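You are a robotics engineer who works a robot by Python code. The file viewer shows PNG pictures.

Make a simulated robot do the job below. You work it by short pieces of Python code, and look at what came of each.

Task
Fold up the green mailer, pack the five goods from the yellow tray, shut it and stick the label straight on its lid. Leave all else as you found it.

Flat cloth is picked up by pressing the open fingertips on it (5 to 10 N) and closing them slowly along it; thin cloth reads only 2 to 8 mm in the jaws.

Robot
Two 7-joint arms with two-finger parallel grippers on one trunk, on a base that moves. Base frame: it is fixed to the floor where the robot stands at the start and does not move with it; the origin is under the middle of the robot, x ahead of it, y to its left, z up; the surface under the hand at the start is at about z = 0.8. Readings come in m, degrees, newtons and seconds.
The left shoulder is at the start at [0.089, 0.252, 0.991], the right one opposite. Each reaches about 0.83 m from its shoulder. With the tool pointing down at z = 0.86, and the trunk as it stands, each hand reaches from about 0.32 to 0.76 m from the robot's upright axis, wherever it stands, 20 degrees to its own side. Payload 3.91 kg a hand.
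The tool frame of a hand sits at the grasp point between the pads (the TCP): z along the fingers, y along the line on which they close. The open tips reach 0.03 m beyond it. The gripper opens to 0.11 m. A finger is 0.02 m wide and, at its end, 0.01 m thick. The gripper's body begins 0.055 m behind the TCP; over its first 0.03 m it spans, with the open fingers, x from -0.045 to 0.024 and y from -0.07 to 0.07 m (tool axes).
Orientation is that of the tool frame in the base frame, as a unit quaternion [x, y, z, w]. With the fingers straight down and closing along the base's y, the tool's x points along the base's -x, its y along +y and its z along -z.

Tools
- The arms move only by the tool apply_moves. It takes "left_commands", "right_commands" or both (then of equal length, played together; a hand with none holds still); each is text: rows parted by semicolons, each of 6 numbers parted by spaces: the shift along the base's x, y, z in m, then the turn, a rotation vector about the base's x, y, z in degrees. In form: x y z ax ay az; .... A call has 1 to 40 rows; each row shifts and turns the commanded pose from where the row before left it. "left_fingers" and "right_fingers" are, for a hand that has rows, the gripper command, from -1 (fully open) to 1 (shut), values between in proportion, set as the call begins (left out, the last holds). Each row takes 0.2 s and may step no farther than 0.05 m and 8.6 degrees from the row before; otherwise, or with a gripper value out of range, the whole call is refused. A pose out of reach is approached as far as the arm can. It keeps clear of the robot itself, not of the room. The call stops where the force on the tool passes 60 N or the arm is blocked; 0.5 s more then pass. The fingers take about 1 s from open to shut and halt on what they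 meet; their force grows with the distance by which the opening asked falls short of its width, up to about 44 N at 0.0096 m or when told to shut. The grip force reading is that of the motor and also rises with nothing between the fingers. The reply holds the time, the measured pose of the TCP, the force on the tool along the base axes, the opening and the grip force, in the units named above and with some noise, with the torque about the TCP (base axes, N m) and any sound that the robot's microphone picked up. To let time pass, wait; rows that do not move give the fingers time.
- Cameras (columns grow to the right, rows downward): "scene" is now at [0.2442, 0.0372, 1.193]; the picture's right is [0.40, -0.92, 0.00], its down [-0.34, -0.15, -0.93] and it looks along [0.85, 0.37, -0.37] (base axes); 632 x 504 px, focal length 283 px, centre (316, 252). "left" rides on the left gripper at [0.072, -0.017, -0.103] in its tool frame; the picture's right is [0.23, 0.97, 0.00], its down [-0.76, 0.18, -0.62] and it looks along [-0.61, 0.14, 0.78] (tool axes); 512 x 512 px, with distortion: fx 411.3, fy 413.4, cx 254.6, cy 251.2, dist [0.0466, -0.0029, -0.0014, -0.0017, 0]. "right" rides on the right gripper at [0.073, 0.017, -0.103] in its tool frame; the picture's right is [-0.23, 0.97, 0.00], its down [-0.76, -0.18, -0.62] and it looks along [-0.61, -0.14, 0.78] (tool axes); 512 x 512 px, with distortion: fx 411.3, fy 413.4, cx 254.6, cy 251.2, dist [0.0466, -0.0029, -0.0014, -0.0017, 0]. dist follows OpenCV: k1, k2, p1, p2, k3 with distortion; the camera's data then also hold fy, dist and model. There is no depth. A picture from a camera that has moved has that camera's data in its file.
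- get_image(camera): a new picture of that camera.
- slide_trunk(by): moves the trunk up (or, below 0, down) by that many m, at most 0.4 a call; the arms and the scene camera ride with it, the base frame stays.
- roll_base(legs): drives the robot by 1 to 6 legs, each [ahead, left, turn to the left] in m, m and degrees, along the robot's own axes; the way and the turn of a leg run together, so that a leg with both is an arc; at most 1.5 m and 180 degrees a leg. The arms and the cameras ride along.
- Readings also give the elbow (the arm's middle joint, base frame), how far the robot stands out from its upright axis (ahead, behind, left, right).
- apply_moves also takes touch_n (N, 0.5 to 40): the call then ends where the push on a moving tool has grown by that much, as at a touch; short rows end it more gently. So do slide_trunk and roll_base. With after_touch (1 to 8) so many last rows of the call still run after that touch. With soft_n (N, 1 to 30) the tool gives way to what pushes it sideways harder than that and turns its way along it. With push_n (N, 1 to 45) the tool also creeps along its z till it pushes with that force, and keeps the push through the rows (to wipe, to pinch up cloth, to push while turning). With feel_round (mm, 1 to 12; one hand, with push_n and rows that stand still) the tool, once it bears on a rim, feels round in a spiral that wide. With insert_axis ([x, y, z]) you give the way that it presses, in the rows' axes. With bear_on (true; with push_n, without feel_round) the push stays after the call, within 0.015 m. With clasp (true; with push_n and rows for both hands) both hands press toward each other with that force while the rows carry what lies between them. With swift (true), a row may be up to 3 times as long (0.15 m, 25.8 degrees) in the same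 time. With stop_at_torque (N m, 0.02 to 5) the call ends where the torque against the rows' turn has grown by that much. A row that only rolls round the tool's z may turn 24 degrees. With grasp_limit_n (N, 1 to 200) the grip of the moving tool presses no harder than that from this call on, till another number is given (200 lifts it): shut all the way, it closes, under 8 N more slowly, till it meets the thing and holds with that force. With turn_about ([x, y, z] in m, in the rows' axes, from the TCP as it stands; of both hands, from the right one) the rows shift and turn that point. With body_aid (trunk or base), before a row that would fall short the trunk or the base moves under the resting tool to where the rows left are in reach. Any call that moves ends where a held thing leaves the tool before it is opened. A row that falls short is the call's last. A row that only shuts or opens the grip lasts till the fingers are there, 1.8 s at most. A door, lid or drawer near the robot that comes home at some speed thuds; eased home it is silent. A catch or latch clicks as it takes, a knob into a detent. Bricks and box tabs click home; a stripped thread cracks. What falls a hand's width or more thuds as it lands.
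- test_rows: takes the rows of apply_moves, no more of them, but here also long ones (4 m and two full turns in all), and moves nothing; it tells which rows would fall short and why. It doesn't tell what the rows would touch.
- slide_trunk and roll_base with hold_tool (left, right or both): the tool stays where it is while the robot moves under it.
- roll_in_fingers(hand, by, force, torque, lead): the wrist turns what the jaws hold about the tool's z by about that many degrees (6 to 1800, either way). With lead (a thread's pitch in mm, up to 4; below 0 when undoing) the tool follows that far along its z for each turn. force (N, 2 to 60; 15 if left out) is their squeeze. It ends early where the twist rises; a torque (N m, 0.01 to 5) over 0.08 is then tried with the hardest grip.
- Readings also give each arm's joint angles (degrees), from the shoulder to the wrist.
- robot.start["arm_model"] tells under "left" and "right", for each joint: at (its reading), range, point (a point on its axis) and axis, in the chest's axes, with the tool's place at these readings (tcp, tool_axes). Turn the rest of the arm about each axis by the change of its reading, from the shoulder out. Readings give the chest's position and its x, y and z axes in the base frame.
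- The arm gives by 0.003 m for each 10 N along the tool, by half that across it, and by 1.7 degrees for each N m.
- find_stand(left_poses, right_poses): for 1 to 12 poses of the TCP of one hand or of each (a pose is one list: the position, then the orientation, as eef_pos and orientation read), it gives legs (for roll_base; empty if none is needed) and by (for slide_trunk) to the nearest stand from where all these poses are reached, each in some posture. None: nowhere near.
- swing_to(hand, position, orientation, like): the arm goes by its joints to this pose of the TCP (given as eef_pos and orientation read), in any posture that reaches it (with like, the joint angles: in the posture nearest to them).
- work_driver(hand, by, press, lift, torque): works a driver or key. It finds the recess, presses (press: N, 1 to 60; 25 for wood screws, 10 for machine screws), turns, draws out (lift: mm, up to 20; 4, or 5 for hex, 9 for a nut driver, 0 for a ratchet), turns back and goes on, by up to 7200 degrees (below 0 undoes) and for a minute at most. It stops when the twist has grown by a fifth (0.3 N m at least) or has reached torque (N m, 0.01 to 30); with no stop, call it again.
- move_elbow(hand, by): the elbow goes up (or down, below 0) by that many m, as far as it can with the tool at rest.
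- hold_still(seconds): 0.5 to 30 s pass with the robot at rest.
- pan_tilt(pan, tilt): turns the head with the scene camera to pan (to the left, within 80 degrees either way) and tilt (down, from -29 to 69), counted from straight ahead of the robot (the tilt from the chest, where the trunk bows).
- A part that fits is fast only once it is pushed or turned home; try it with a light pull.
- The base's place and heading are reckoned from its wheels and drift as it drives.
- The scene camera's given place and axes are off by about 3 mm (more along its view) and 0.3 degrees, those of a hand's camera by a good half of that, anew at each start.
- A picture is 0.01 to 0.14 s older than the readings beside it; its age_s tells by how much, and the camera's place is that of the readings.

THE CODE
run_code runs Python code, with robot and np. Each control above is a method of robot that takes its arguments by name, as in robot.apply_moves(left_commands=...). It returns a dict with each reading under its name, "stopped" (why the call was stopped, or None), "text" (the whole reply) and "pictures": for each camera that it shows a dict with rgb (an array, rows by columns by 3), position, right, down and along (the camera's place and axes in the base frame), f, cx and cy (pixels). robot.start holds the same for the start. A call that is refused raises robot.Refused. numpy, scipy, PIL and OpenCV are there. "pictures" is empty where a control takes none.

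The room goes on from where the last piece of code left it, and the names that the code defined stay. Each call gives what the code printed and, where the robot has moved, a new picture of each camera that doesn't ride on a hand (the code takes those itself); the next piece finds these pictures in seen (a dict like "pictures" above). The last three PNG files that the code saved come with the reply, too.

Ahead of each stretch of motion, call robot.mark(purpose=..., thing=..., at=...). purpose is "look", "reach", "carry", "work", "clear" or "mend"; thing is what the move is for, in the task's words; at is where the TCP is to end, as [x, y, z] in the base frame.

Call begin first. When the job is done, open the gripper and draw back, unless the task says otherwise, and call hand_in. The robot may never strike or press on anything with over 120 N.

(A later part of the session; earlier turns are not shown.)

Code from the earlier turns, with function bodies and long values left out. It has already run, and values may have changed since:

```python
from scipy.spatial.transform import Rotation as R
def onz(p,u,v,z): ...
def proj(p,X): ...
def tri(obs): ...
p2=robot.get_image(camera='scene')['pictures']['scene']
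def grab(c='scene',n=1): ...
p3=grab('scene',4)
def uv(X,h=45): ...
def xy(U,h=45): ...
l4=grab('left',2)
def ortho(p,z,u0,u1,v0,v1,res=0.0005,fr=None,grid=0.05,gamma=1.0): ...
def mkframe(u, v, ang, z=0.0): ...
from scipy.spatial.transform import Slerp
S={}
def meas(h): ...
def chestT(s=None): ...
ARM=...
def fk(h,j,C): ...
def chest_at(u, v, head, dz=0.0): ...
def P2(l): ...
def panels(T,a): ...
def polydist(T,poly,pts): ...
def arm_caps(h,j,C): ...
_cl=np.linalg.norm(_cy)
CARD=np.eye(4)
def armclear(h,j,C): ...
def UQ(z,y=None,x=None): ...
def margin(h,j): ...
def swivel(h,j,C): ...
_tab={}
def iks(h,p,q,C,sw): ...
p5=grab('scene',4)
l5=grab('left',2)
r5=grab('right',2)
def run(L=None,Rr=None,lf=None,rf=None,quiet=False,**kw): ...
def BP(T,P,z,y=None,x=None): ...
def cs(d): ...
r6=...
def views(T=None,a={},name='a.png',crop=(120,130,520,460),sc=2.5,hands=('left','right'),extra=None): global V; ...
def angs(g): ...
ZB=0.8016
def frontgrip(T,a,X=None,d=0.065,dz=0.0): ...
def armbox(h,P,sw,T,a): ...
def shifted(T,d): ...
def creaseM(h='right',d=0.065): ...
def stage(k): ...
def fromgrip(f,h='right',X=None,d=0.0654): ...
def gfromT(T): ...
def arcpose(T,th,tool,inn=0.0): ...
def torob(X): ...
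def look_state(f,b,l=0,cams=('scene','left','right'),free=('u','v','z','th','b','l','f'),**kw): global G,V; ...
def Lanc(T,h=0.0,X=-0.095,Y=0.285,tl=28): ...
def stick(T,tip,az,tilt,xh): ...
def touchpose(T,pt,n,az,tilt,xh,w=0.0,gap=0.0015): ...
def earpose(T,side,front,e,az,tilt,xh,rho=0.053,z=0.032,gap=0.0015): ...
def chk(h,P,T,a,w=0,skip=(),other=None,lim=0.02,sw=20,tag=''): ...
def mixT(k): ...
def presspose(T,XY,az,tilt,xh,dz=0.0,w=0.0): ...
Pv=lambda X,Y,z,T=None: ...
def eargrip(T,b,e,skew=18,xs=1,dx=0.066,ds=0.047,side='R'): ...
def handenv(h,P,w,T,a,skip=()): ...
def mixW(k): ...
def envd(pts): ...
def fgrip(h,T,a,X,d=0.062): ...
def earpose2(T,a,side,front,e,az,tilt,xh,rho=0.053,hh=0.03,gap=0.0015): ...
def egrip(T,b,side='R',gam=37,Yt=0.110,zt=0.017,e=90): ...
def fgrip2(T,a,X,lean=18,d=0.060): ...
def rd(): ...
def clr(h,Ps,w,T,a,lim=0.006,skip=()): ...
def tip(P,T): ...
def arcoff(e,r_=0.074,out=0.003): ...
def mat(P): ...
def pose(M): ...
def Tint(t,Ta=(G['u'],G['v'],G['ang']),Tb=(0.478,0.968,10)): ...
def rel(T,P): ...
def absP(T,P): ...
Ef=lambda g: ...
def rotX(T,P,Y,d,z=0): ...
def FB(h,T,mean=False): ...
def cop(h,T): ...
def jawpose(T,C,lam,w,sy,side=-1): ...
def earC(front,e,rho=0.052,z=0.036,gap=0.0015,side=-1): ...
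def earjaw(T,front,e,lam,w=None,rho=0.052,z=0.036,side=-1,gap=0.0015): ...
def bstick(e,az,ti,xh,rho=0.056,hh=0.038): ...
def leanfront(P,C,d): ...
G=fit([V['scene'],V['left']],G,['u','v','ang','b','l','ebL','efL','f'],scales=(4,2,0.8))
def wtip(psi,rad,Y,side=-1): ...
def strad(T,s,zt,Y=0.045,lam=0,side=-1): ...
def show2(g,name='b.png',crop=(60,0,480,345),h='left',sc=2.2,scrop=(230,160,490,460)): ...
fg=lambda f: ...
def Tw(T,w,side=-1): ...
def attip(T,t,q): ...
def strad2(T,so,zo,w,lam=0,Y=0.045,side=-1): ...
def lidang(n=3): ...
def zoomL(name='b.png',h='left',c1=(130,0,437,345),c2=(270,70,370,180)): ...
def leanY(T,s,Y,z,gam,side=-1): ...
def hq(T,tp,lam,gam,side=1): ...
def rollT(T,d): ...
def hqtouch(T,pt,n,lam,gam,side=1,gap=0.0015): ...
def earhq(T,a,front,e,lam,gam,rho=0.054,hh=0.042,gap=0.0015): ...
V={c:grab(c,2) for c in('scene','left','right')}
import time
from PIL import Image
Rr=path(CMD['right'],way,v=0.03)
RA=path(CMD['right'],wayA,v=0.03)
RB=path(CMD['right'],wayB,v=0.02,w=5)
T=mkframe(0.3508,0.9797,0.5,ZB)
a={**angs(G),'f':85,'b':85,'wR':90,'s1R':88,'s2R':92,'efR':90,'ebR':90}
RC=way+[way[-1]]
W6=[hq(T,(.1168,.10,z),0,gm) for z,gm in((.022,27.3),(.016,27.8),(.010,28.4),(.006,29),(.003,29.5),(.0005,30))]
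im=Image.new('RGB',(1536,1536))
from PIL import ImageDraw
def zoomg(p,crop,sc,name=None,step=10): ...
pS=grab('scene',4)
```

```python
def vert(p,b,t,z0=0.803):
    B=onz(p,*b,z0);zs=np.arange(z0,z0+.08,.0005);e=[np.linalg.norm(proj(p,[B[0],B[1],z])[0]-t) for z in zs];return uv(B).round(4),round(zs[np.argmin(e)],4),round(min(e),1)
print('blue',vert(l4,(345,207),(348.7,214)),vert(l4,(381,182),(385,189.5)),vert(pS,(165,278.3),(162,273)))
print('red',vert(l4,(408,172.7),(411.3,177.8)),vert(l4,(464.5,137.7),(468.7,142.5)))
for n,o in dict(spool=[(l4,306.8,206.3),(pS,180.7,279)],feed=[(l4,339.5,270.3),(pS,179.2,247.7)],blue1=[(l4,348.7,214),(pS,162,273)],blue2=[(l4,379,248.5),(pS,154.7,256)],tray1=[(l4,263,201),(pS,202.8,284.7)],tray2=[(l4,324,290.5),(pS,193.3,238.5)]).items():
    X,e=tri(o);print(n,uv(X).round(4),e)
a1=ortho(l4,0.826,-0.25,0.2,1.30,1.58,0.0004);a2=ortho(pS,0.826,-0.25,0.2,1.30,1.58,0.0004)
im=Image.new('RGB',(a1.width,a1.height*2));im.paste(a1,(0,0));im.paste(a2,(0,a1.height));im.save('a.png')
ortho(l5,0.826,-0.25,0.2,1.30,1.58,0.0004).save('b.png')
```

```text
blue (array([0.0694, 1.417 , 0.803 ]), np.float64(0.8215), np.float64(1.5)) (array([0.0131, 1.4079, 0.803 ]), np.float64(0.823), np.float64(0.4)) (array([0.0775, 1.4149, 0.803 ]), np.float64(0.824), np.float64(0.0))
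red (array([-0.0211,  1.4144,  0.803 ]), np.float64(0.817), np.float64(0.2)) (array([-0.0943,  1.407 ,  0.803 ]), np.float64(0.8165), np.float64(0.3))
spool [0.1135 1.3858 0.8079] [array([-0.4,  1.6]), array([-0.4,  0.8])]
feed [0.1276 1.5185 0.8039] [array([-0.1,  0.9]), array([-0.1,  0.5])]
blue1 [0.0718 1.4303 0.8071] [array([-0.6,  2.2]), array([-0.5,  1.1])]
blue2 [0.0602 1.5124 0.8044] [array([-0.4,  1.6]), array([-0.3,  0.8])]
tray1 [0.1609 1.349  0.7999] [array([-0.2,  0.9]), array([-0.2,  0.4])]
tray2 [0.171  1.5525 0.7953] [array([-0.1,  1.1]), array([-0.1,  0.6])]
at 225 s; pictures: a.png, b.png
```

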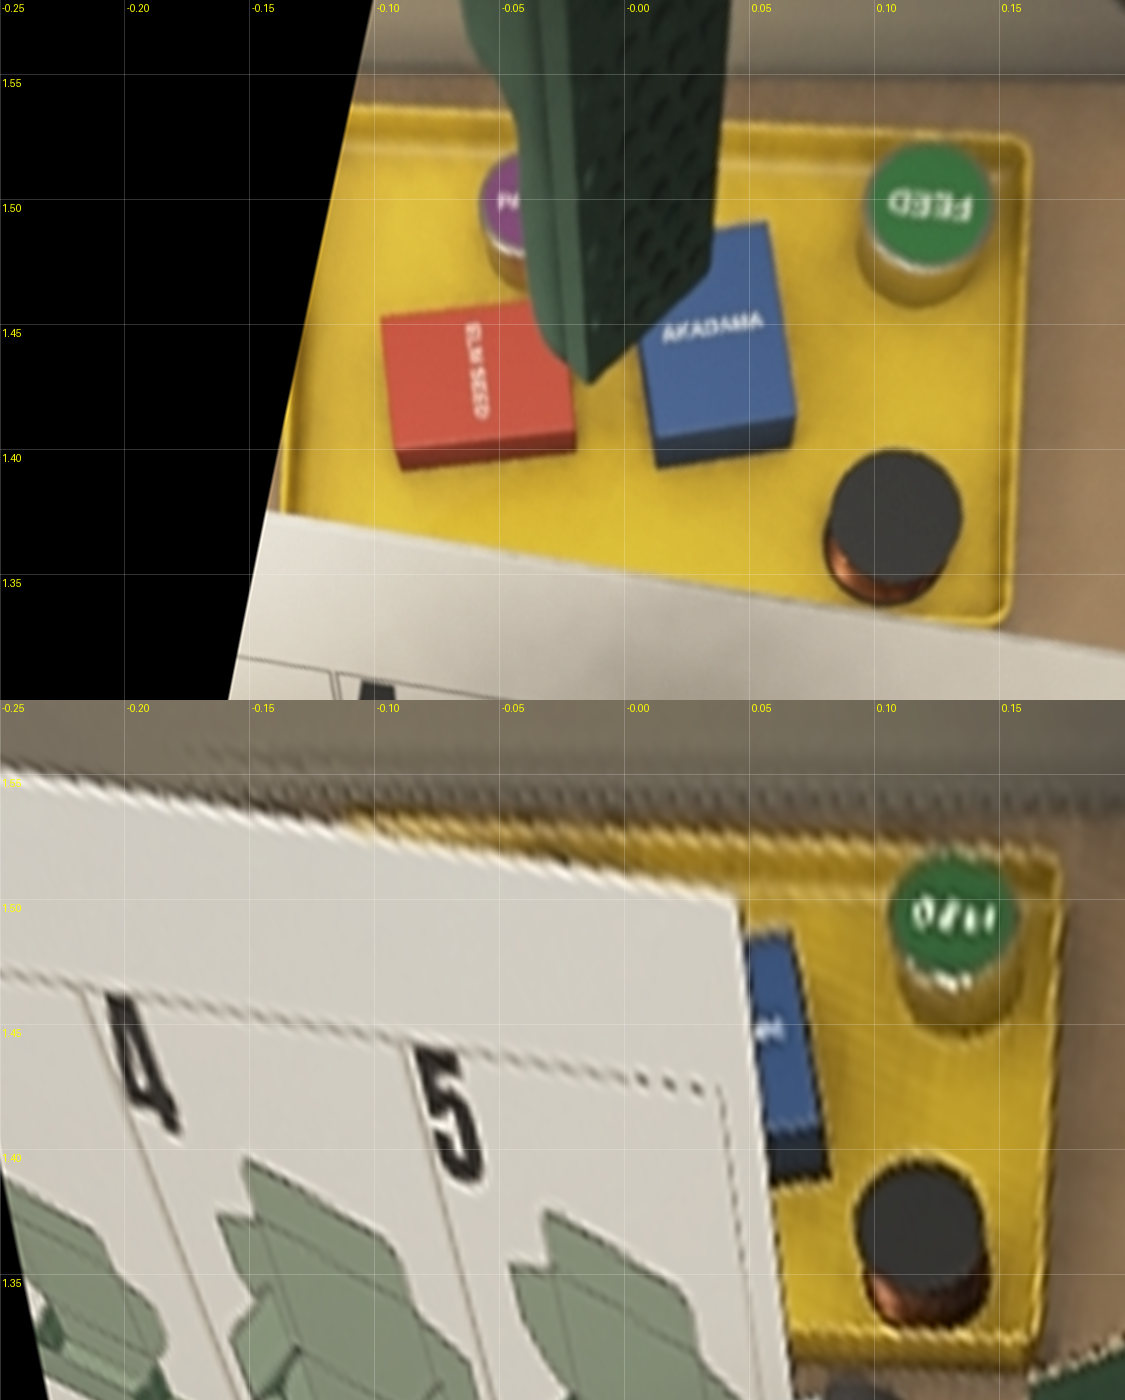

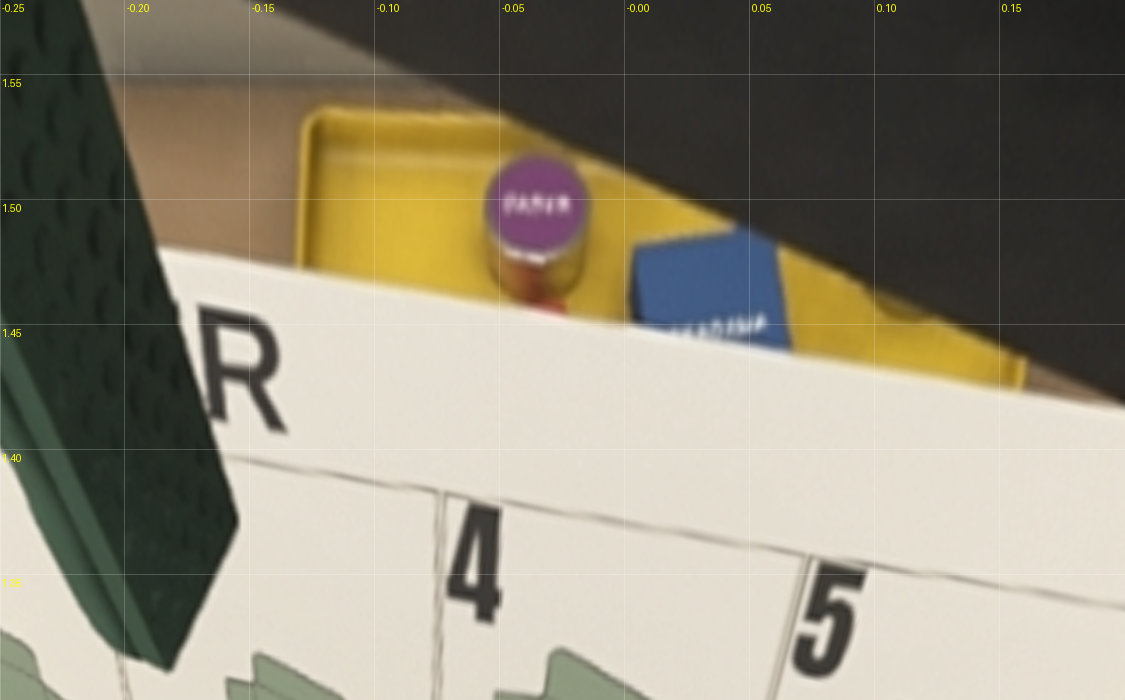

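```python
print(robot.start['text'][:1800])
for h in('left','right'):
    print(h,ARM[h]['rng'].round(0).tolist())
P=fk('right',np.array(S['right_joint angles']),chestT())[2];print([uv(x).round(3) for x in P])
print(np.linalg.norm(P[3]-P[1]),np.linalg.norm(P[5]-P[3]),_tab['right'][1].max())
GOODS=dict(spool=(0.118,1.372),feed=(0.131,1.497),blue=(0.044,1.450),red=(-0.051,1.436),purple=(-0.026,1.497))
for h in('left','right'):
  for lean in(0,25,45):
    c,s=cs(lean);q=UQ([0,s,-c],x=[0,-c,-s])
    ps_=[[float(x) for x in np.r_[xy([u,v,0.835]),q.as_quat()]] for u,v in GOODS.values()]
    print(h,lean,robot.find_stand(**{h+'_poses':ps_})['text'])
```

```text
t: 0.0
left_eef_pos: [0.3427, 0.3788, 0.9844]
left_orientation: [-0.001, 1.0, 0.0, 0.0]
left_contact_force: [-0.3, 0.7, -0.1]
left_ft_torque: [-0.02, -0.02, 0.0]
left_gripper_width: 0.1099
left_finger_force: 0.0
left_joint angles: [40.4, 107.2, 24.0, 127.7, -58.7, 100.4, -136.3]
left_elbow: [0.1099, 0.5643, 1.1071]
right_eef_pos: [0.4983, -0.0241, 1.0372]
right_orientation: [0.0, 1.0, 0.0, 0.0]
right_contact_force: [0.3, 0.8, -0.9]
right_ft_torque: [0.02, 0.01, 0.02]
right_gripper_width: 0.1101
right_finger_force: 0.0
right_joint angles: [141.8, 10.5, -69.0, 81.6, -77.0, 115.2, -103.2]
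right_elbow: [0.4067, -0.2872, 1.0908]
trunk travel left (down, up): [-0.25, 0.264]
robot x, y, heading: [-0.0026, -0.0018, -0.2]
stands out: [0.543, 0.321, 0.644, 0.359]
chest position: [0.0728, -0.0005, 1.0033]
chest axes: [[0.8068, 0.0, -0.5908], [0.0, 1.0, 0.0], [0.5908, 0.0, 0.8068]]
head pan, tilt: [23.7, 21.9]
left [[-66.0, 170.0], [-23.0, 147.0], [-147.0, 147.0], [2.0, 144.0], [-164.0, 164.0], [-115.0, 115.0], [-172.0, 172.0]]
right [[-66.0, 170.0], [-23.0, 147.0], [-147.0, 147.0], [2.0, 144.0], [-164.0, 164.0], [-115.0, 115.0], [-172.0, 172.0]]
[array([0.345, 0.66 , 1.188]), array([0.414, 0.649, 1.188]), array([0.503, 0.695, 1.182]), array([0.696, 0.825, 1.152]), array([0.635, 0.887, 1.098]), array([0.468, 0.971, 1.005]), array([0.468, 0.999, 0.957])]
0.3341646777341351 0.3086594240682543 0.6428218358052364
left 0 legs: [[0.15, 0.075, 0.0], [0.0, 0.0, -30.0]]
by: -0.1
left 25 legs: [[0.225, 0.075, 0.0]]
by: -0.1
left 45 legs: [[0.225, 0.075, 0.0]]
by: 0.0
right 0 legs: [[0.225, 0.3, 0.0], [0.0, 0.0, 30.0]]
by: 0.0
right 25 legs: [[0.225, 0.3, 0.0], [0.0, 0.0, 15.0]]
by: 0.0
right 45 legs: [[0.15, 0.225, 0.0], [0.0, 0.0, 15.0]]
by: -0.1
at 225 s; pictures: scene
```

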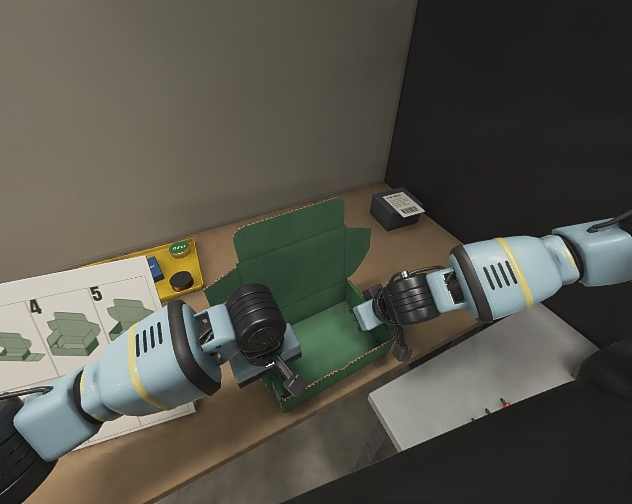

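```python
pics={k:v for k,v in list(globals().items()) if isinstance(v,dict) and 'rgb' in v and 'position' in v}
for k,v in robot.start['pictures'].items(): pics['start_'+k]=v
for k,v in list(globals().items()):
    if isinstance(v,dict) and k not in('seen','V','ps','pics') and not k.startswith('_'):
        for kk,vv in v.items():
            if isinstance(vv,dict) and 'rgb' in vv: pics[k+'.'+str(kk)]=vv
print([(k,uv(v['position']).round(2).tolist(),uv(v['along']).round(2).tolist()) for k,v in pics.items()])
n=len(pics);W=6;im=Image.new('RGB',(W*270,(-(-n//W))*230));d=ImageDraw.Draw(im)
for i,(k,v) in enumerate(pics.items()):
    t=Image.fromarray((255*(v['rgb']/255.)**0.7).astype(np.uint8));t.thumbnail((270,230));im.paste(t,((i%W)*270,(i//W)*230));d.text(((i%W)*270+3,(i//W)*230+3),k,fill=(255,0,0))
im.save('a.png')
```

```text
[('p', [-0.04, 1.01, 1.29], [0.13, 0.61, -0.78]), ('p0', [0.23, 0.99, 0.91], [0.88, 0.29, -0.38]), ('p1', [0.23, 0.99, 0.91], [0.88, 0.29, -0.38]), ('p2', [0.14, 0.16, 1.13], [0.2, 0.35, -0.91]), ('p3', [0.08, 0.15, 1.38], [0.18, 0.79, -0.59]), ('p4', [0.17, 0.77, 1.38], [0.42, 0.61, -0.67]), ('l4', [0.0, 1.09, 1.29], [0.34, 0.52, -0.78]), ('r4', [0.37, 0.93, 1.34], [0.54, 0.32, -0.78]), ('p5', [0.24, 0.76, 1.38], [0.34, 0.66, -0.67]), ('l5', [-0.04, 1.01, 1.29], [0.13, 0.61, -0.78]), ('r5', [0.36, 0.99, 1.34], [0.39, 0.49, -0.78]), ('l6', [0.33, 1.17, 0.92], [0.85, 0.2, -0.5]), ('r6', [0.43, 0.79, 0.91], [-0.65, 0.68, -0.33]), ('pS', [0.21, 0.8, 1.37], [0.33, 0.64, -0.69]), ('start_scene', [0.15, 0.2, 1.19], [0.34, 0.86, -0.37]), ('start_right', [0.31, 0.3, 1.14], [0.53, 0.33, -0.78]), ('start_left', [-0.06, 0.45, 1.09], [0.33, 0.53, -0.78])]
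at 225 s; pictures: a.png
```

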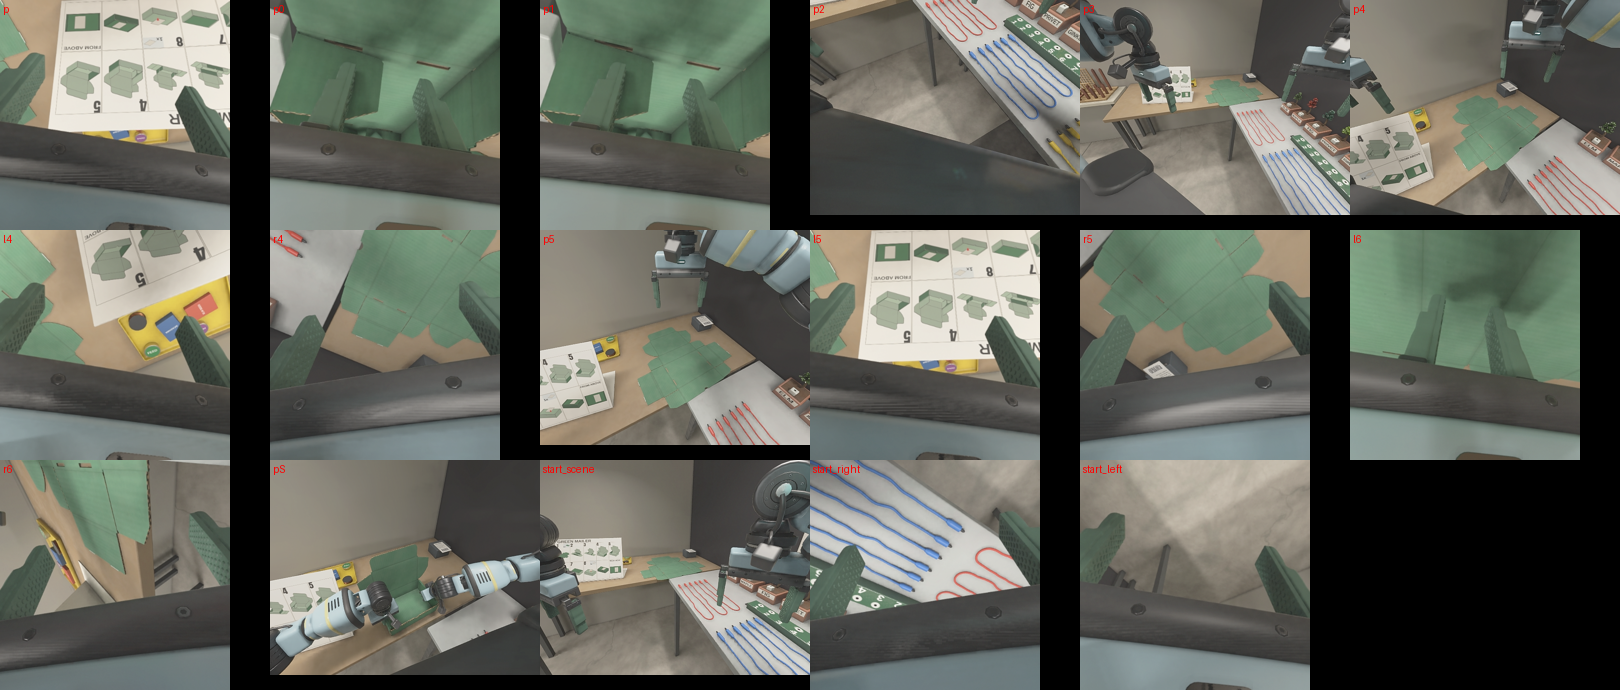

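```python
def gam(p,g=0.65): return Image.fromarray((255*(p['rgb']/255.)**g).astype(np.uint8))
im=Image.new('RGB',(1600,1300))
im.paste(gam(p3).resize((948,756),Image.LANCZOS),(0,0));im.paste(gam(r6).resize((640,640),Image.LANCZOS),(955,0));im.paste(gam(pics['start_scene']).crop((0,130,420,400)).resize((840,540),Image.LANCZOS),(0,760));im.paste(gam(p2).resize((670,534),Image.LANCZOS),(850,760));im.save('a.png')
print(robot.start.keys()); print({k:v for k,v in robot.start['arm_model'].items() if k not in('left','right')})
```

```text
dict_keys(['stopped', 'text', 't', 'left_eef_pos', 'left_orientation', 'left_contact_force', 'left_ft_torque', 'left_gripper_width', 'left_finger_force', 'left_joint angles', 'left_elbow', 'right_eef_pos', 'right_orientation', 'right_contact_force', 'right_ft_torque', 'right_gripper_width', 'right_finger_force', 'right_joint angles', 'right_elbow', 'trunk travel left (down, up)', 'robot x, y, heading', 'stands out', 'chest position', 'chest axes', 'head pan, tilt', 'pictures', 'arm_model'])
{}
at 225 s; pictures: a.png
```

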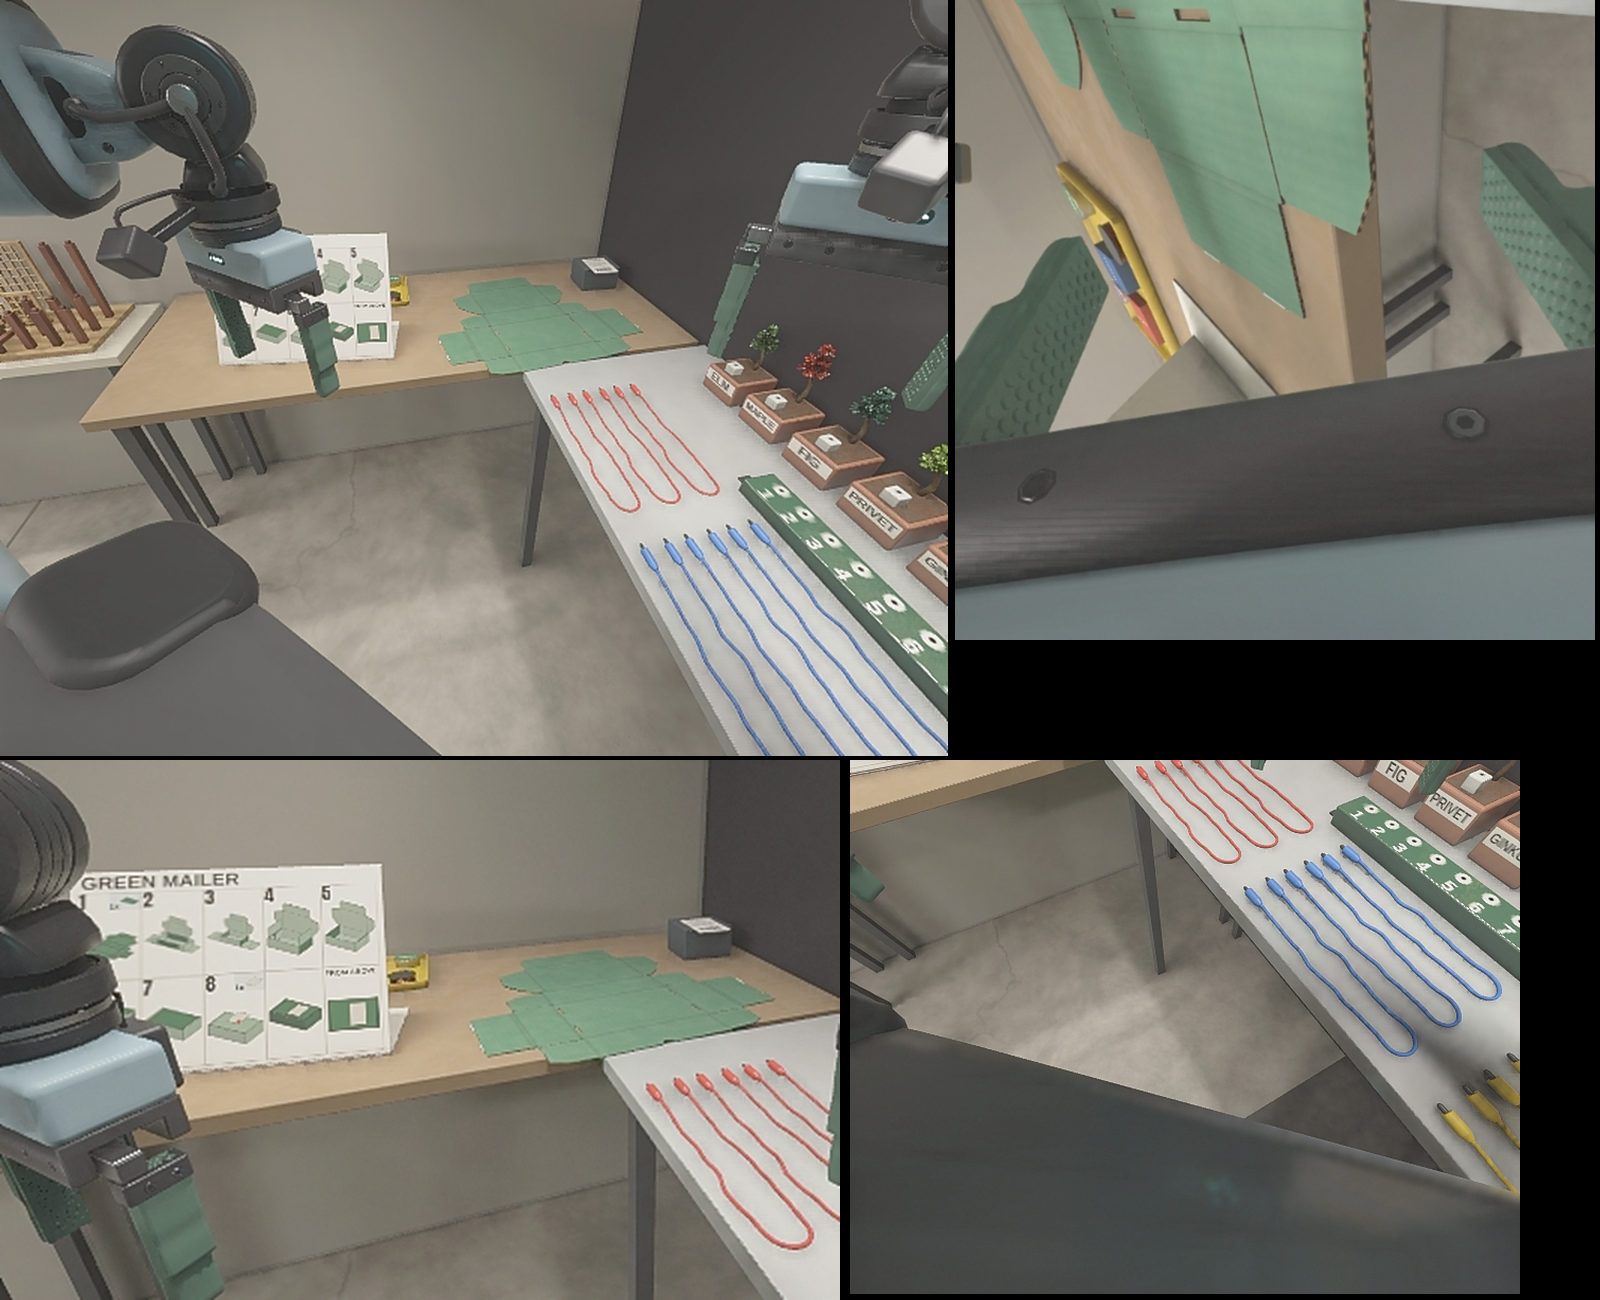

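```python
CARDP=P2([(0,0),(.44,0),(.44,_cl),(0,_cl)])
SH={h:np.linalg.inv(chestT())@np.r_[fk(h,np.zeros(7),chestT())[2][1],1] for h in('left','right')}
print(SH)
tu=np.linspace(0,1,7);tf=np.array([.15,.3,.45,.6,.72,.85,1]);rf_=np.array([.06,.06,.068,.072,.065,.045,.055])
def quick(h,C,W,sws,extra=None):
    """W wrists (n,3) base; returns clearance (n,len(sws))"""
    s=(C@SH[h])[:3];d=np.linalg.norm(W-s,axis=1);n=(W-s)/d[:,None];a_=(0.334**2-0.309**2+d*d)/(2*d);r_=np.sqrt(np.maximum(0.334**2-a_**2,0))
    up_=np.array([0,0,1.])-n*n[:,2:];up_/=np.linalg.norm(up_,axis=1)[:,None];out=np.cross(up_,n)*(1 if h=='left' else -1)
    c,sn=np.cos(np.radians(sws)),np.sin(np.radians(sws))
    E=s+n[:,None]*a_[:,None,None]+r_[:,None,None]*(out[:,None]*c[None,:,None]+up_[:,None]*sn[None,:,None])
    pts=np.concatenate([s+(E-s)[:,:,None]*tu[None,None,:,None],E[:,:,None]+(W[:,None]-E)[:,:,None]*tf[None,None,:,None]],2);rr=np.r_[[.07]*7,rf_]
    fl=pts.reshape(-1,3);dd=polydist(CARD,CARDP,fl)
    for Tp,poly in extra or []: dd=np.minimum(dd,polydist(Tp,poly,fl))
    cl=(dd.reshape(pts.shape[:3])-rr).min(2);cl[d>0.632]=-1;return cl
def gq(psi,phi,cam=1):
    """lean phi with the fingers pointing toward azimuth psi (table frame, 90 = +v); cam=1: camera on the low (robot) side"""
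    c,s=cs(phi);f=np.array([*cs(psi),0]);z=s*f-c*np.array([0,0,1.]);x=-(c*f+s*np.array([0,0,1.]))*cam
    return UQ(z,x=x)
PS={'spool':range(0,181,15),'feed':range(0,181,15),'purple':range(0,181,15),'blue':(9,99,189),'red':(6,96,186)}
PH=(0,10,20,30,40,50)
WW={g:np.array([xy([*GOODS[g],0.812])-gq(ps_,ph).apply([0,0,.21]) for ph in PH for ps_ in PS[g]]) for g in GOODS}
sws=np.arange(-20,71,15.);t0=time.time();res=[]
for h in('left','right'):
  for v in(0.72,0.76,0.80,0.84):
    best=[]
    for u in np.arange(-0.25,0.17,0.05):
      for hd in range(5,96,10):
        for dz in(0.06,0,-0.08):
            C=chest_at(u,v,hd,dz);o=[]
            for g in GOODS:
                cl=quick(h,C,WW[g],sws).max(1).reshape(len(PH),-1).max(1);ok=np.where(cl>0.03)[0]
                if len(ok)==0: break
                o.append(PH[ok[0]])
            else: best.append((max(o),sum(o),round(u,2),hd,dz,o))
    best.sort();print(h,v,len(best),best[:6])
print(time.time()-t0)
```

```text
{'left': array([0.02 , 0.252, 0.   , 1.   ]), 'right': array([ 0.02 , -0.252,  0.   ,  1.   ])}
left 0.72 20 [(0, 0, np.float64(0.1), 5, -0.08, [0, 0, 0, 0, 0]), (0, 0, np.float64(0.1), 5, 0, [0, 0, 0, 0, 0]), (0, 0, np.float64(0.15), 5, -0.08, [0, 0, 0, 0, 0]), (0, 0, np.float64(0.15), 5, 0, [0, 0, 0, 0, 0]), (10, 10, np.float64(-0.0), 5, -0.08, [0, 10, 0, 0, 0]), (10, 10, np.float64(0.05), 5, -0.08, [0, 10, 0, 0, 0])]
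left 0.76 35 [(0, 0, np.float64(-0.0), 5, -0.08, [0, 0, 0, 0, 0]), (0, 0, np.float64(0.05), 5, -0.08, [0, 0, 0, 0, 0]), (0, 0, np.float64(0.05), 5, 0, [0, 0, 0, 0, 0]), (0, 0, np.float64(0.1), 5, -0.08, [0, 0, 0, 0, 0]), (0, 0, np.float64(0.1), 5, 0, [0, 0, 0, 0, 0]), (0, 0, np.float64(0.1), 5, 0.06, [0, 0, 0, 0, 0])]
left 0.8 55 [(0, 0, np.float64(-0.05), 5, -0.08, [0, 0, 0, 0, 0]), (0, 0, np.float64(-0.05), 5, 0, [0, 0, 0, 0, 0]), (0, 0, np.float64(-0.0), 5, -0.08, [0, 0, 0, 0, 0]), (0, 0, np.float64(-0.0), 5, 0, [0, 0, 0, 0, 0]), (0, 0, np.float64(-0.0), 5, 0.06, [0, 0, 0, 0, 0]), (0, 0, np.float64(0.05), 5, -0.08, [0, 0, 0, 0, 0])]
left 0.84 76 [(0, 0, np.float64(-0.1), 5, -0.08, [0, 0, 0, 0, 0]), (0, 0, np.float64(-0.1), 5, 0, [0, 0, 0, 0, 0]), (0, 0, np.float64(-0.05), 5, -0.08, [0, 0, 0, 0, 0]), (0, 0, np.float64(-0.05), 5, 0, [0, 0, 0, 0, 0]), (0, 0, np.float64(-0.05), 5, 0.06, [0, 0, 0, 0, 0]), (0, 0, np.float64(-0.0), 5, -0.08, [0, 0, 0, 0, 0])]
right 0.72 79 [(0, 0, np.float64(-0.25), 95, 0, [0, 0, 0, 0, 0]), (0, 0, np.float64(-0.2), 85, -0.08, [0, 0, 0, 0, 0]), (0, 0, np.float64(-0.2), 85, 0, [0, 0, 0, 0, 0]), (0, 0, np.float64(-0.2), 95, -0.08, [0, 0, 0, 0, 0]), (0, 0, np.float64(-0.2), 95, 0, [0, 0, 0, 0, 0]), (0, 0, np.float64(-0.15), 75, -0.08, [0, 0, 0, 0, 0])]
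right 0.76 106 [(0, 0, np.float64(-0.25), 75, -0.08, [0, 0, 0, 0, 0]), (0, 0, np.float64(-0.25), 75, 0, [0, 0, 0, 0, 0]), (0, 0, np.float64(-0.25), 85, -0.08, [0, 0, 0, 0, 0]), (0, 0, np.float64(-0.25), 85, 0, [0, 0, 0, 0, 0]), (0, 0, np.float64(-0.25), 85, 0.06, [0, 0, 0, 0, 0]), (0, 0, np.float64(-0.25), 95, -0.08, [0, 0, 0, 0, 0])]
right 0.8 130 [(0, 0, np.float64(-0.25), 65, -0.08, [0, 0, 0, 0, 0]), (0, 0, np.float64(-0.25), 65, 0, [0, 0, 0, 0, 0]), (0, 0, np.float64(-0.25), 75, -0.08, [0, 0, 0, 0, 0]), (0, 0, np.float64(-0.25), 75, 0, [0, 0, 0, 0, 0]), (0, 0, np.float64(-0.25), 75, 0.06, [0, 0, 0, 0, 0]), (0, 0, np.float64(-0.25), 85, -0.08, [0, 0, 0, 0, 0])]
right 0.84 151 [(0, 0, np.float64(-0.25), 55, -0.08, [0, 0, 0, 0, 0]), (0, 0, np.float64(-0.25), 55, 0, [0, 0, 0, 0, 0]), (0, 0, np.float64(-0.25), 65, -0.08, [0, 0, 0, 0, 0]), (0, 0, np.float64(-0.25), 65, 0, [0, 0, 0, 0, 0]), (0, 0, np.float64(-0.25), 65, 0.06, [0, 0, 0, 0, 0]), (0, 0, np.float64(-0.25), 75, -0.08, [0, 0, 0, 0, 0])]
16.20449447631836
at 225 s; pictures: none, as the robot has not moved
```

```python
sws=np.arange(10,91,10.);t0=time.time();best=[]
PH2=(0,15)
WW2={g:np.array([xy([*GOODS[g],0.815])-gq(ps_,ph).apply([0,0,.21]) for ph in PH2 for ps_ in list(PS[g])+([p_+180 for p_ in PS[g]][1:] if ph else [])]) for g in GOODS}
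for v in(0.70,0.73,0.76,0.79):
  for u in(0.0,0.04,0.08,0.12,0.16):
    for hd in(-25,-15,-5,5,15):
      for dz in(0.06,0.03,0,-0.04):
        C=chest_at(u,v,hd,dz);o=[];o0=[]
        for g in GOODS:
            cl=quick('left',C,WW2[g],sws).max(1);o.append(cl.max());o0.append(cl[0])
        best.append((v,u,hd,dz,min(o0),min(o),np.round(o0,3)))
for v in(0.70,0.73,0.76,0.79):
    for hd in(-25,-15,-5,5,15):
        b=max([x for x in best if x[0]==v and x[2]==hd],key=lambda x:x[4]+x[5]);print(b[:4],round(b[4],3),round(b[5],3),b[6])
print(time.time()-t0)
```

```text
(0.7, 0.12, -25, 0.06) 0.083 0.096 [0.083 0.12  0.11  0.086 0.107]
(0.7, 0.16, -15, 0.06) 0.079 0.091 [0.079 0.107 0.104 0.081 0.097]
(0.7, 0.16, -5, 0.03) 0.068 0.082 [0.068 0.082 0.092 0.074 0.083]
(0.7, 0.16, 5, -0.04) 0.048 0.064 [0.051 0.048 0.072 0.06  0.063]
(0.7, 0.16, 15, -0.04) -1.0 0.044 [ 0.037 -1.     0.05   0.042 -1.   ]
(0.73, 0.12, -25, 0.06) 0.094 0.116 [0.094 0.137 0.123 0.098 0.128]
(0.73, 0.16, -15, 0.06) 0.09 0.108 [0.09  0.131 0.117 0.093 0.12 ]
(0.73, 0.16, -5, 0.03) 0.079 0.099 [0.079 0.111 0.108 0.086 0.11 ]
(0.73, 0.16, 5, 0.03) 0.066 0.084 [0.066 0.078 0.093 0.076 0.089]
(0.73, 0.16, 15, -0.04) 0.035 0.063 [0.048 0.035 0.07  0.061 0.063]
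(0.76, 0.16, -25, 0.06) 0.102 0.13 [0.102 0.146 0.134 0.106 0.143]
(0.76, 0.16, -15, 0.06) 0.098 0.126 [0.098 0.144 0.13  0.105 0.139]
(0.76, 0.16, -5, 0.06) 0.091 0.115 [0.091 0.133 0.121 0.099 0.128]
(0.76, 0.16, 5, 0.03) 0.078 0.102 [0.078 0.109 0.109 0.089 0.113]
(0.76, 0.16, 15, 0) 0.062 0.083 [0.062 0.07  0.089 0.075 0.091]
(0.79, 0.16, -25, 0.06) 0.11 0.143 [0.11  0.149 0.145 0.117 0.148]
(0.79, 0.16, -15, 0.06) 0.106 0.137 [0.106 0.149 0.141 0.116 0.149]
(0.79, 0.16, -5, 0.06) 0.099 0.127 [0.099 0.145 0.133 0.111 0.146]
(0.79, 0.16, 5, 0.06) 0.09 0.113 [0.09  0.131 0.121 0.101 0.131]
(0.79, 0.16, 15, 0.03) 0.075 0.098 [0.075 0.099 0.106 0.088 0.111]
3.304915428161621
at 225 s; pictures: none, as the robot has not moved
```

```python
a1=zoomg(pS,(362,178,434,238),11,step=5);a2=zoomg(r5,(130,270,290,350),5)
a3=zoomg(p5,(350,185,422,245),11,step=5);a4=zoomg(pics['start_scene'],(325,205,375,240),14,step=5)
im=Image.new('RGB',(1600,1160));im.paste(a1,(0,0));im.paste(a3,(800,0));im.paste(a2,(0,665));im.paste(a4,(820,665));im.save('a.png')
```

```text
at 225 s; pictures: a.png
```

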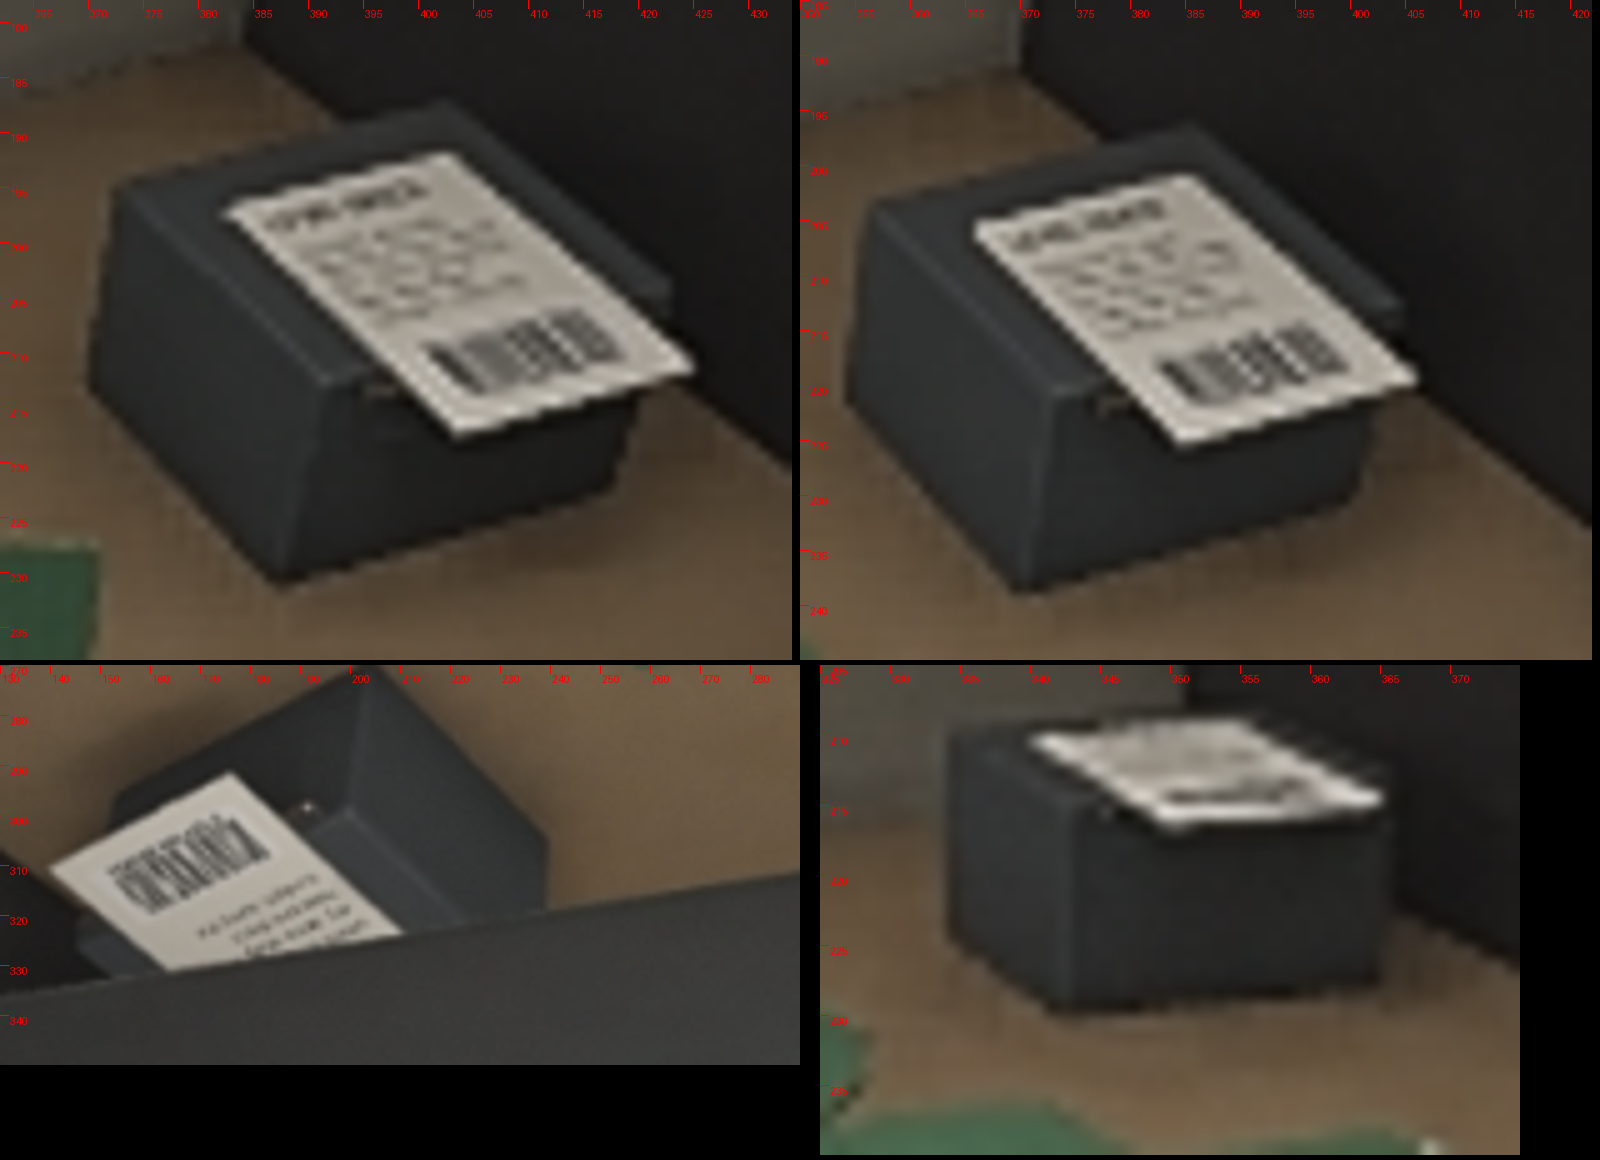

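```python
print(vert(pS,(387.5,231),(391.7,212.5),0.8),vert(pS,(370,213.3),(372.5,195.3),0.8),uv(onz(pS,417.5,222.5,0.8)))
for z in(0.868,0.872):
    c=[uv(onz(pS,*x,z)) for x in((403.5,217.7),(425.5,211.5),(402.8,191.7),(382,197.2))];print(z,np.round(c,4).tolist(),[round(np.linalg.norm(c[i]-c[(i+1)%4]),4) for i in range(4)])
    print([uv(onz(pS,*x,z)).round(4) for x in((391.7,212.5),(423.3,204),(402.5,187),(372.5,195.3))])
for o in([(p5,384.8,225.5),(r5,176,291.5)],[(p5,406.5,219.3),(r5,140,310.5)],[(p5,373,220.5),(r5,199.5,299)]):
    X,e=tri(o);print(uv(X).round(4),e)
```

```text
(array([0.7228, 1.3069, 0.8   ]), np.float64(0.8715), np.float64(0.0)) (array([0.7278, 1.4094, 0.8   ]), np.float64(0.871), np.float64(0.4)) [0.8366 1.2971 0.8   ]
0.868 [[0.7408, 1.274, 0.868], [0.8199, 1.268, 0.868], [0.831, 1.386, 0.868], [0.7503, 1.3907, 0.868]] [np.float64(0.0792), np.float64(0.1185), np.float64(0.0808), np.float64(0.1171)]
[array([0.7262, 1.3103, 0.868 ]), array([0.8415, 1.3012, 0.868 ]), array([0.8492, 1.4095, 0.868 ]), array([0.7297, 1.4137, 0.868 ])]
0.872 [[0.7366, 1.2702, 0.872], [0.815, 1.2643, 0.872], [0.826, 1.3813, 0.872], [0.746, 1.386, 0.872]] [np.float64(0.0786), np.float64(0.1176), np.float64(0.0801), np.float64(0.1162)]
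[array([0.7221, 1.3063, 0.872 ]), array([0.8365, 1.2972, 0.872 ]), array([0.8441, 1.4047, 0.872 ]), array([0.7256, 1.4088, 0.872 ])]
[0.7373 1.274  0.87  ] [array([-0.2,  0.1]), array([-0.4,  0.2])]
[0.8136 1.2674 0.8715] [array([-0.4,  0.2]), array([-0.7,  0.5])]
[0.7163 1.3061 0.8746] [array([-0.3,  0.1]), array([-0.5,  0.3])]
at 225 s; pictures: none, as the robot has not moved
```

```python
def flapP(T,a,side,d=0.046,y=0.107,tilt=0):
    """pinch of a dust flap from the lid's far end; tip centre at depth d, y along the lid; camera on the flap's free side"""
    D=panels(T,a)['dR' if side>0 else 'dL'][0];c,s=cs(tilt);z=np.array([-side*s,-c,0]);x=np.array([side*c,-s,0])
    return BP(D,np.array([side*d,y,0])-0.03*z,z,x=x)
def swb(h,P,C,T=None,a=None,m=4):
    s='';bc=(-1,None)
    for sw in range(-100,101,10):
        so=[j for j in iks(h,*P,C,sw) if margin(h,j)>m]
        if not so: s+='.'
        else:
            j=so[0];c=armclear(h,j,C)
            if T is not None:
                cc,rr=arm_caps(h,j,C);c=min(c,('B',min((polydist(Tp,poly,cc)-rr).min() for Tp,poly in panels(T,a).values())),key=lambda x:x[1])
            s+=(c[0][0] if c[1]<0.03 else str(min(9,int(c[1]*100))))
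        if sw==0 or sw==-10: s+='|'
    return s
AF={**angs(G),'f':85,'b':85,'wR':90,'s1R':90,'s2R':90,'s1L':90,'s2L':90,'efR':90,'ebR':90}
GR=rel(T,meas('right'));GLn=rel(T,meas('left'));print(GR,GLn)
def evalstand(st,bx):
    C=chest_at(*st);Tb=mkframe(*bx,ZB);print('stand',st,'box',bx,'shoulders',uv((C@SH['left'])[:3]).round(2),uv((C@SH['right'])[:3]).round(2))
    print('carry L',swb('left',absP(Tb,GLn),C),' R',swb('right',absP(Tb,GR),C))
    for g,ps_ in(('spool',60),('feed',90),('blue',99),('purple',90),('red',96)):
        print(g.ljust(7),swb('left',(xy([*GOODS[g],0.836]),gq(ps_,0)),C,Tb,AF))
    for X,Y in((-.06,.1),(.06,.1),(-.06,.05),(.06,.05)): print('place',X,Y,swb('left',hq(Tb,(X,Y,.008),0,8),C,Tb,AF))
    for d,l in((0,0),(95,0),(95,30),(95,65)):
        a_={**AF,'dL':d,'dR':d,'l':l};print('flap',d,l,swb('left',flapP(Tb,a_,-1),C,Tb,a_),swb('right',flapP(Tb,a_,1),C,Tb,a_))
    for dl in(0,20,40):
        f=np.array([*cs(85-dl),0]);P=(xy(np.array([0.778,1.292,0.872])-0.03*f),UQ(f,x=[-f[1],f[0],0]))
        print('label',dl,swb('right',P,C),swb('right',P,chest_at(*st[:3],-0.15)),swb('left',P,chest_at(*st[:3],-0.15)))
evalstand((0.12,0.73,0,0.03),(0.40,1.10,-38))
```

```text
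(array([0.1165, 0.0866, 0.0399]), Rotation.from_matrix(array([[ 0.0084, -0.9999, -0.0087],
                            [-0.8631, -0.0116,  0.5049],
                            [-0.5049,  0.0033, -0.8631]]))) (array([-0.119 ,  0.0556,  0.0442]), Rotation.from_matrix(array([[ 0.0133, -0.9999,  0.0011],
                            [-0.9999, -0.0133, -0.0026],
                            [ 0.0026, -0.0011, -1.    ]])))
stand (0.12, 0.73, 0, 0.03) box (0.4, 1.1, -38) shoulders [-0.03  0.94  1.22] [0.33 0.58 1.22]
carry L ....cccccc|c|c457......  R 5445689999|9|9999......
spool   ....cccccc|c|c345666...
feed    cccccccccc|c|cwwww.....
blue    cccccccccc|c|c4577777..
purple  cccccccccc|c|cwww..w...
red     cccccccccc|c|cc346677..
place -0.06 0.1 5ccccccccc|c|c555......
place 0.06 0.1 .5553ccccc|4|55555.....
place -0.06 0.05 5ccccccccc|c|c579......
place 0.06 0.05 .75ccccccc|c|58999.....
flap 0 0 .......c46|6|6666...... ..........|.|..........
flap 95 0 .......c36|6|66666..... .....66666|6|66666.....
flap 95 30 .....ccccc|5|6666...... .666666666|6|66666.....
flap 95 65 3wwccccccc|c|ccc....... 5kkk356666|6|6666......
label 0 ..........|.|.......... wwwwwwwwww|w|wwwww..... ..........|.|..........
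label 20 ..........|.|.......... kkkkkkkkww|w|wwwww..... ..........|.|..........
label 40 ..........|.|.......... gkkkkkkwww|w|wwwww..... ..........|.|..........
at 225 s; pictures: none, as the robot has not moved
```

```python
def ikstep(h,j,P,C,wts=None,it=6):
    j=np.array(j,float);Wi=np.diag(1/np.array(wts if wts is not None else np.ones(7)))
    for _ in range(it):
        p,r_,Pj,X=fk(h,j,C);e=np.r_[P[0]-p,(P[1]*R.from_matrix(r_).inv()).as_rotvec()]
        J=np.r_[np.cross(X,p-Pj).T,X.T];j+=np.degrees(Wi@J.T@np.linalg.solve(J@Wi@J.T+1e-6*np.eye(6),e))
        if np.abs(e).max()<2e-4: break
    return j
def predict(h,j,Ps,C,wts=None,sub=2):
    p,r_,_,_=fk(h,j,C);prev=(p,R.from_matrix(r_));out=[]
    for P in Ps:
        sl=Slerp([0,1],R.concatenate([prev[1],P[1]]))
        for t in np.arange(1,sub+1)/sub: j=ikstep(h,j,(prev[0]+(P[0]-prev[0])*t,sl(t)),C,wts)
        out.append(j);prev=P
    return out
C=chestT();j0=[105.6,48.3,-109.1,110.7,60.2,-47.8,67.8]
for Ps,act in((Rr,[107,68,-102,99,114,-56,13]),(RA[:7],[91,60,-98,62,138,-70,-24]),(RB,[119,55,-110,114,90,-62,49]),(RC[:7],[112,49,-117,119,56,-59,73]),(W6,[105,53,-119,120,35,-53,81])):
    j=predict('right',j0,Ps,C)[-1];print(j.round(0),round(swivel('right',j,C)),act,round(swivel('right',np.array(act,float),C)));j0=act
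print(robot.test_rows(right_commands='0 0 0.01 0 0 0').keys())
```

```text
[ 108.   68. -103.   98.  115.  -56.   12.] 10 [107, 68, -102, 99, 114, -56, 13] 10
[ 91.  59. -98.  61. 139. -70. -24.] 18 [91, 60, -98, 62, 138, -70, -24] 18
[ 117.   55. -107.  113.   90.  -63.   49.] 10 [119, 55, -110, 114, 90, -62, 49] 12
[ 112.   49. -117.  119.   56.  -59.   73.] 16 [112, 49, -117, 119, 56, -59, 73] 16
[ 103.   53. -119.  118.   34.  -53.   81.] 17 [105, 53, -119, 120, 35, -53, 81] 17
dict_keys(['stopped', 'text', 'every row is in reach', 'pictures'])
at 225 s; pictures: scene
```

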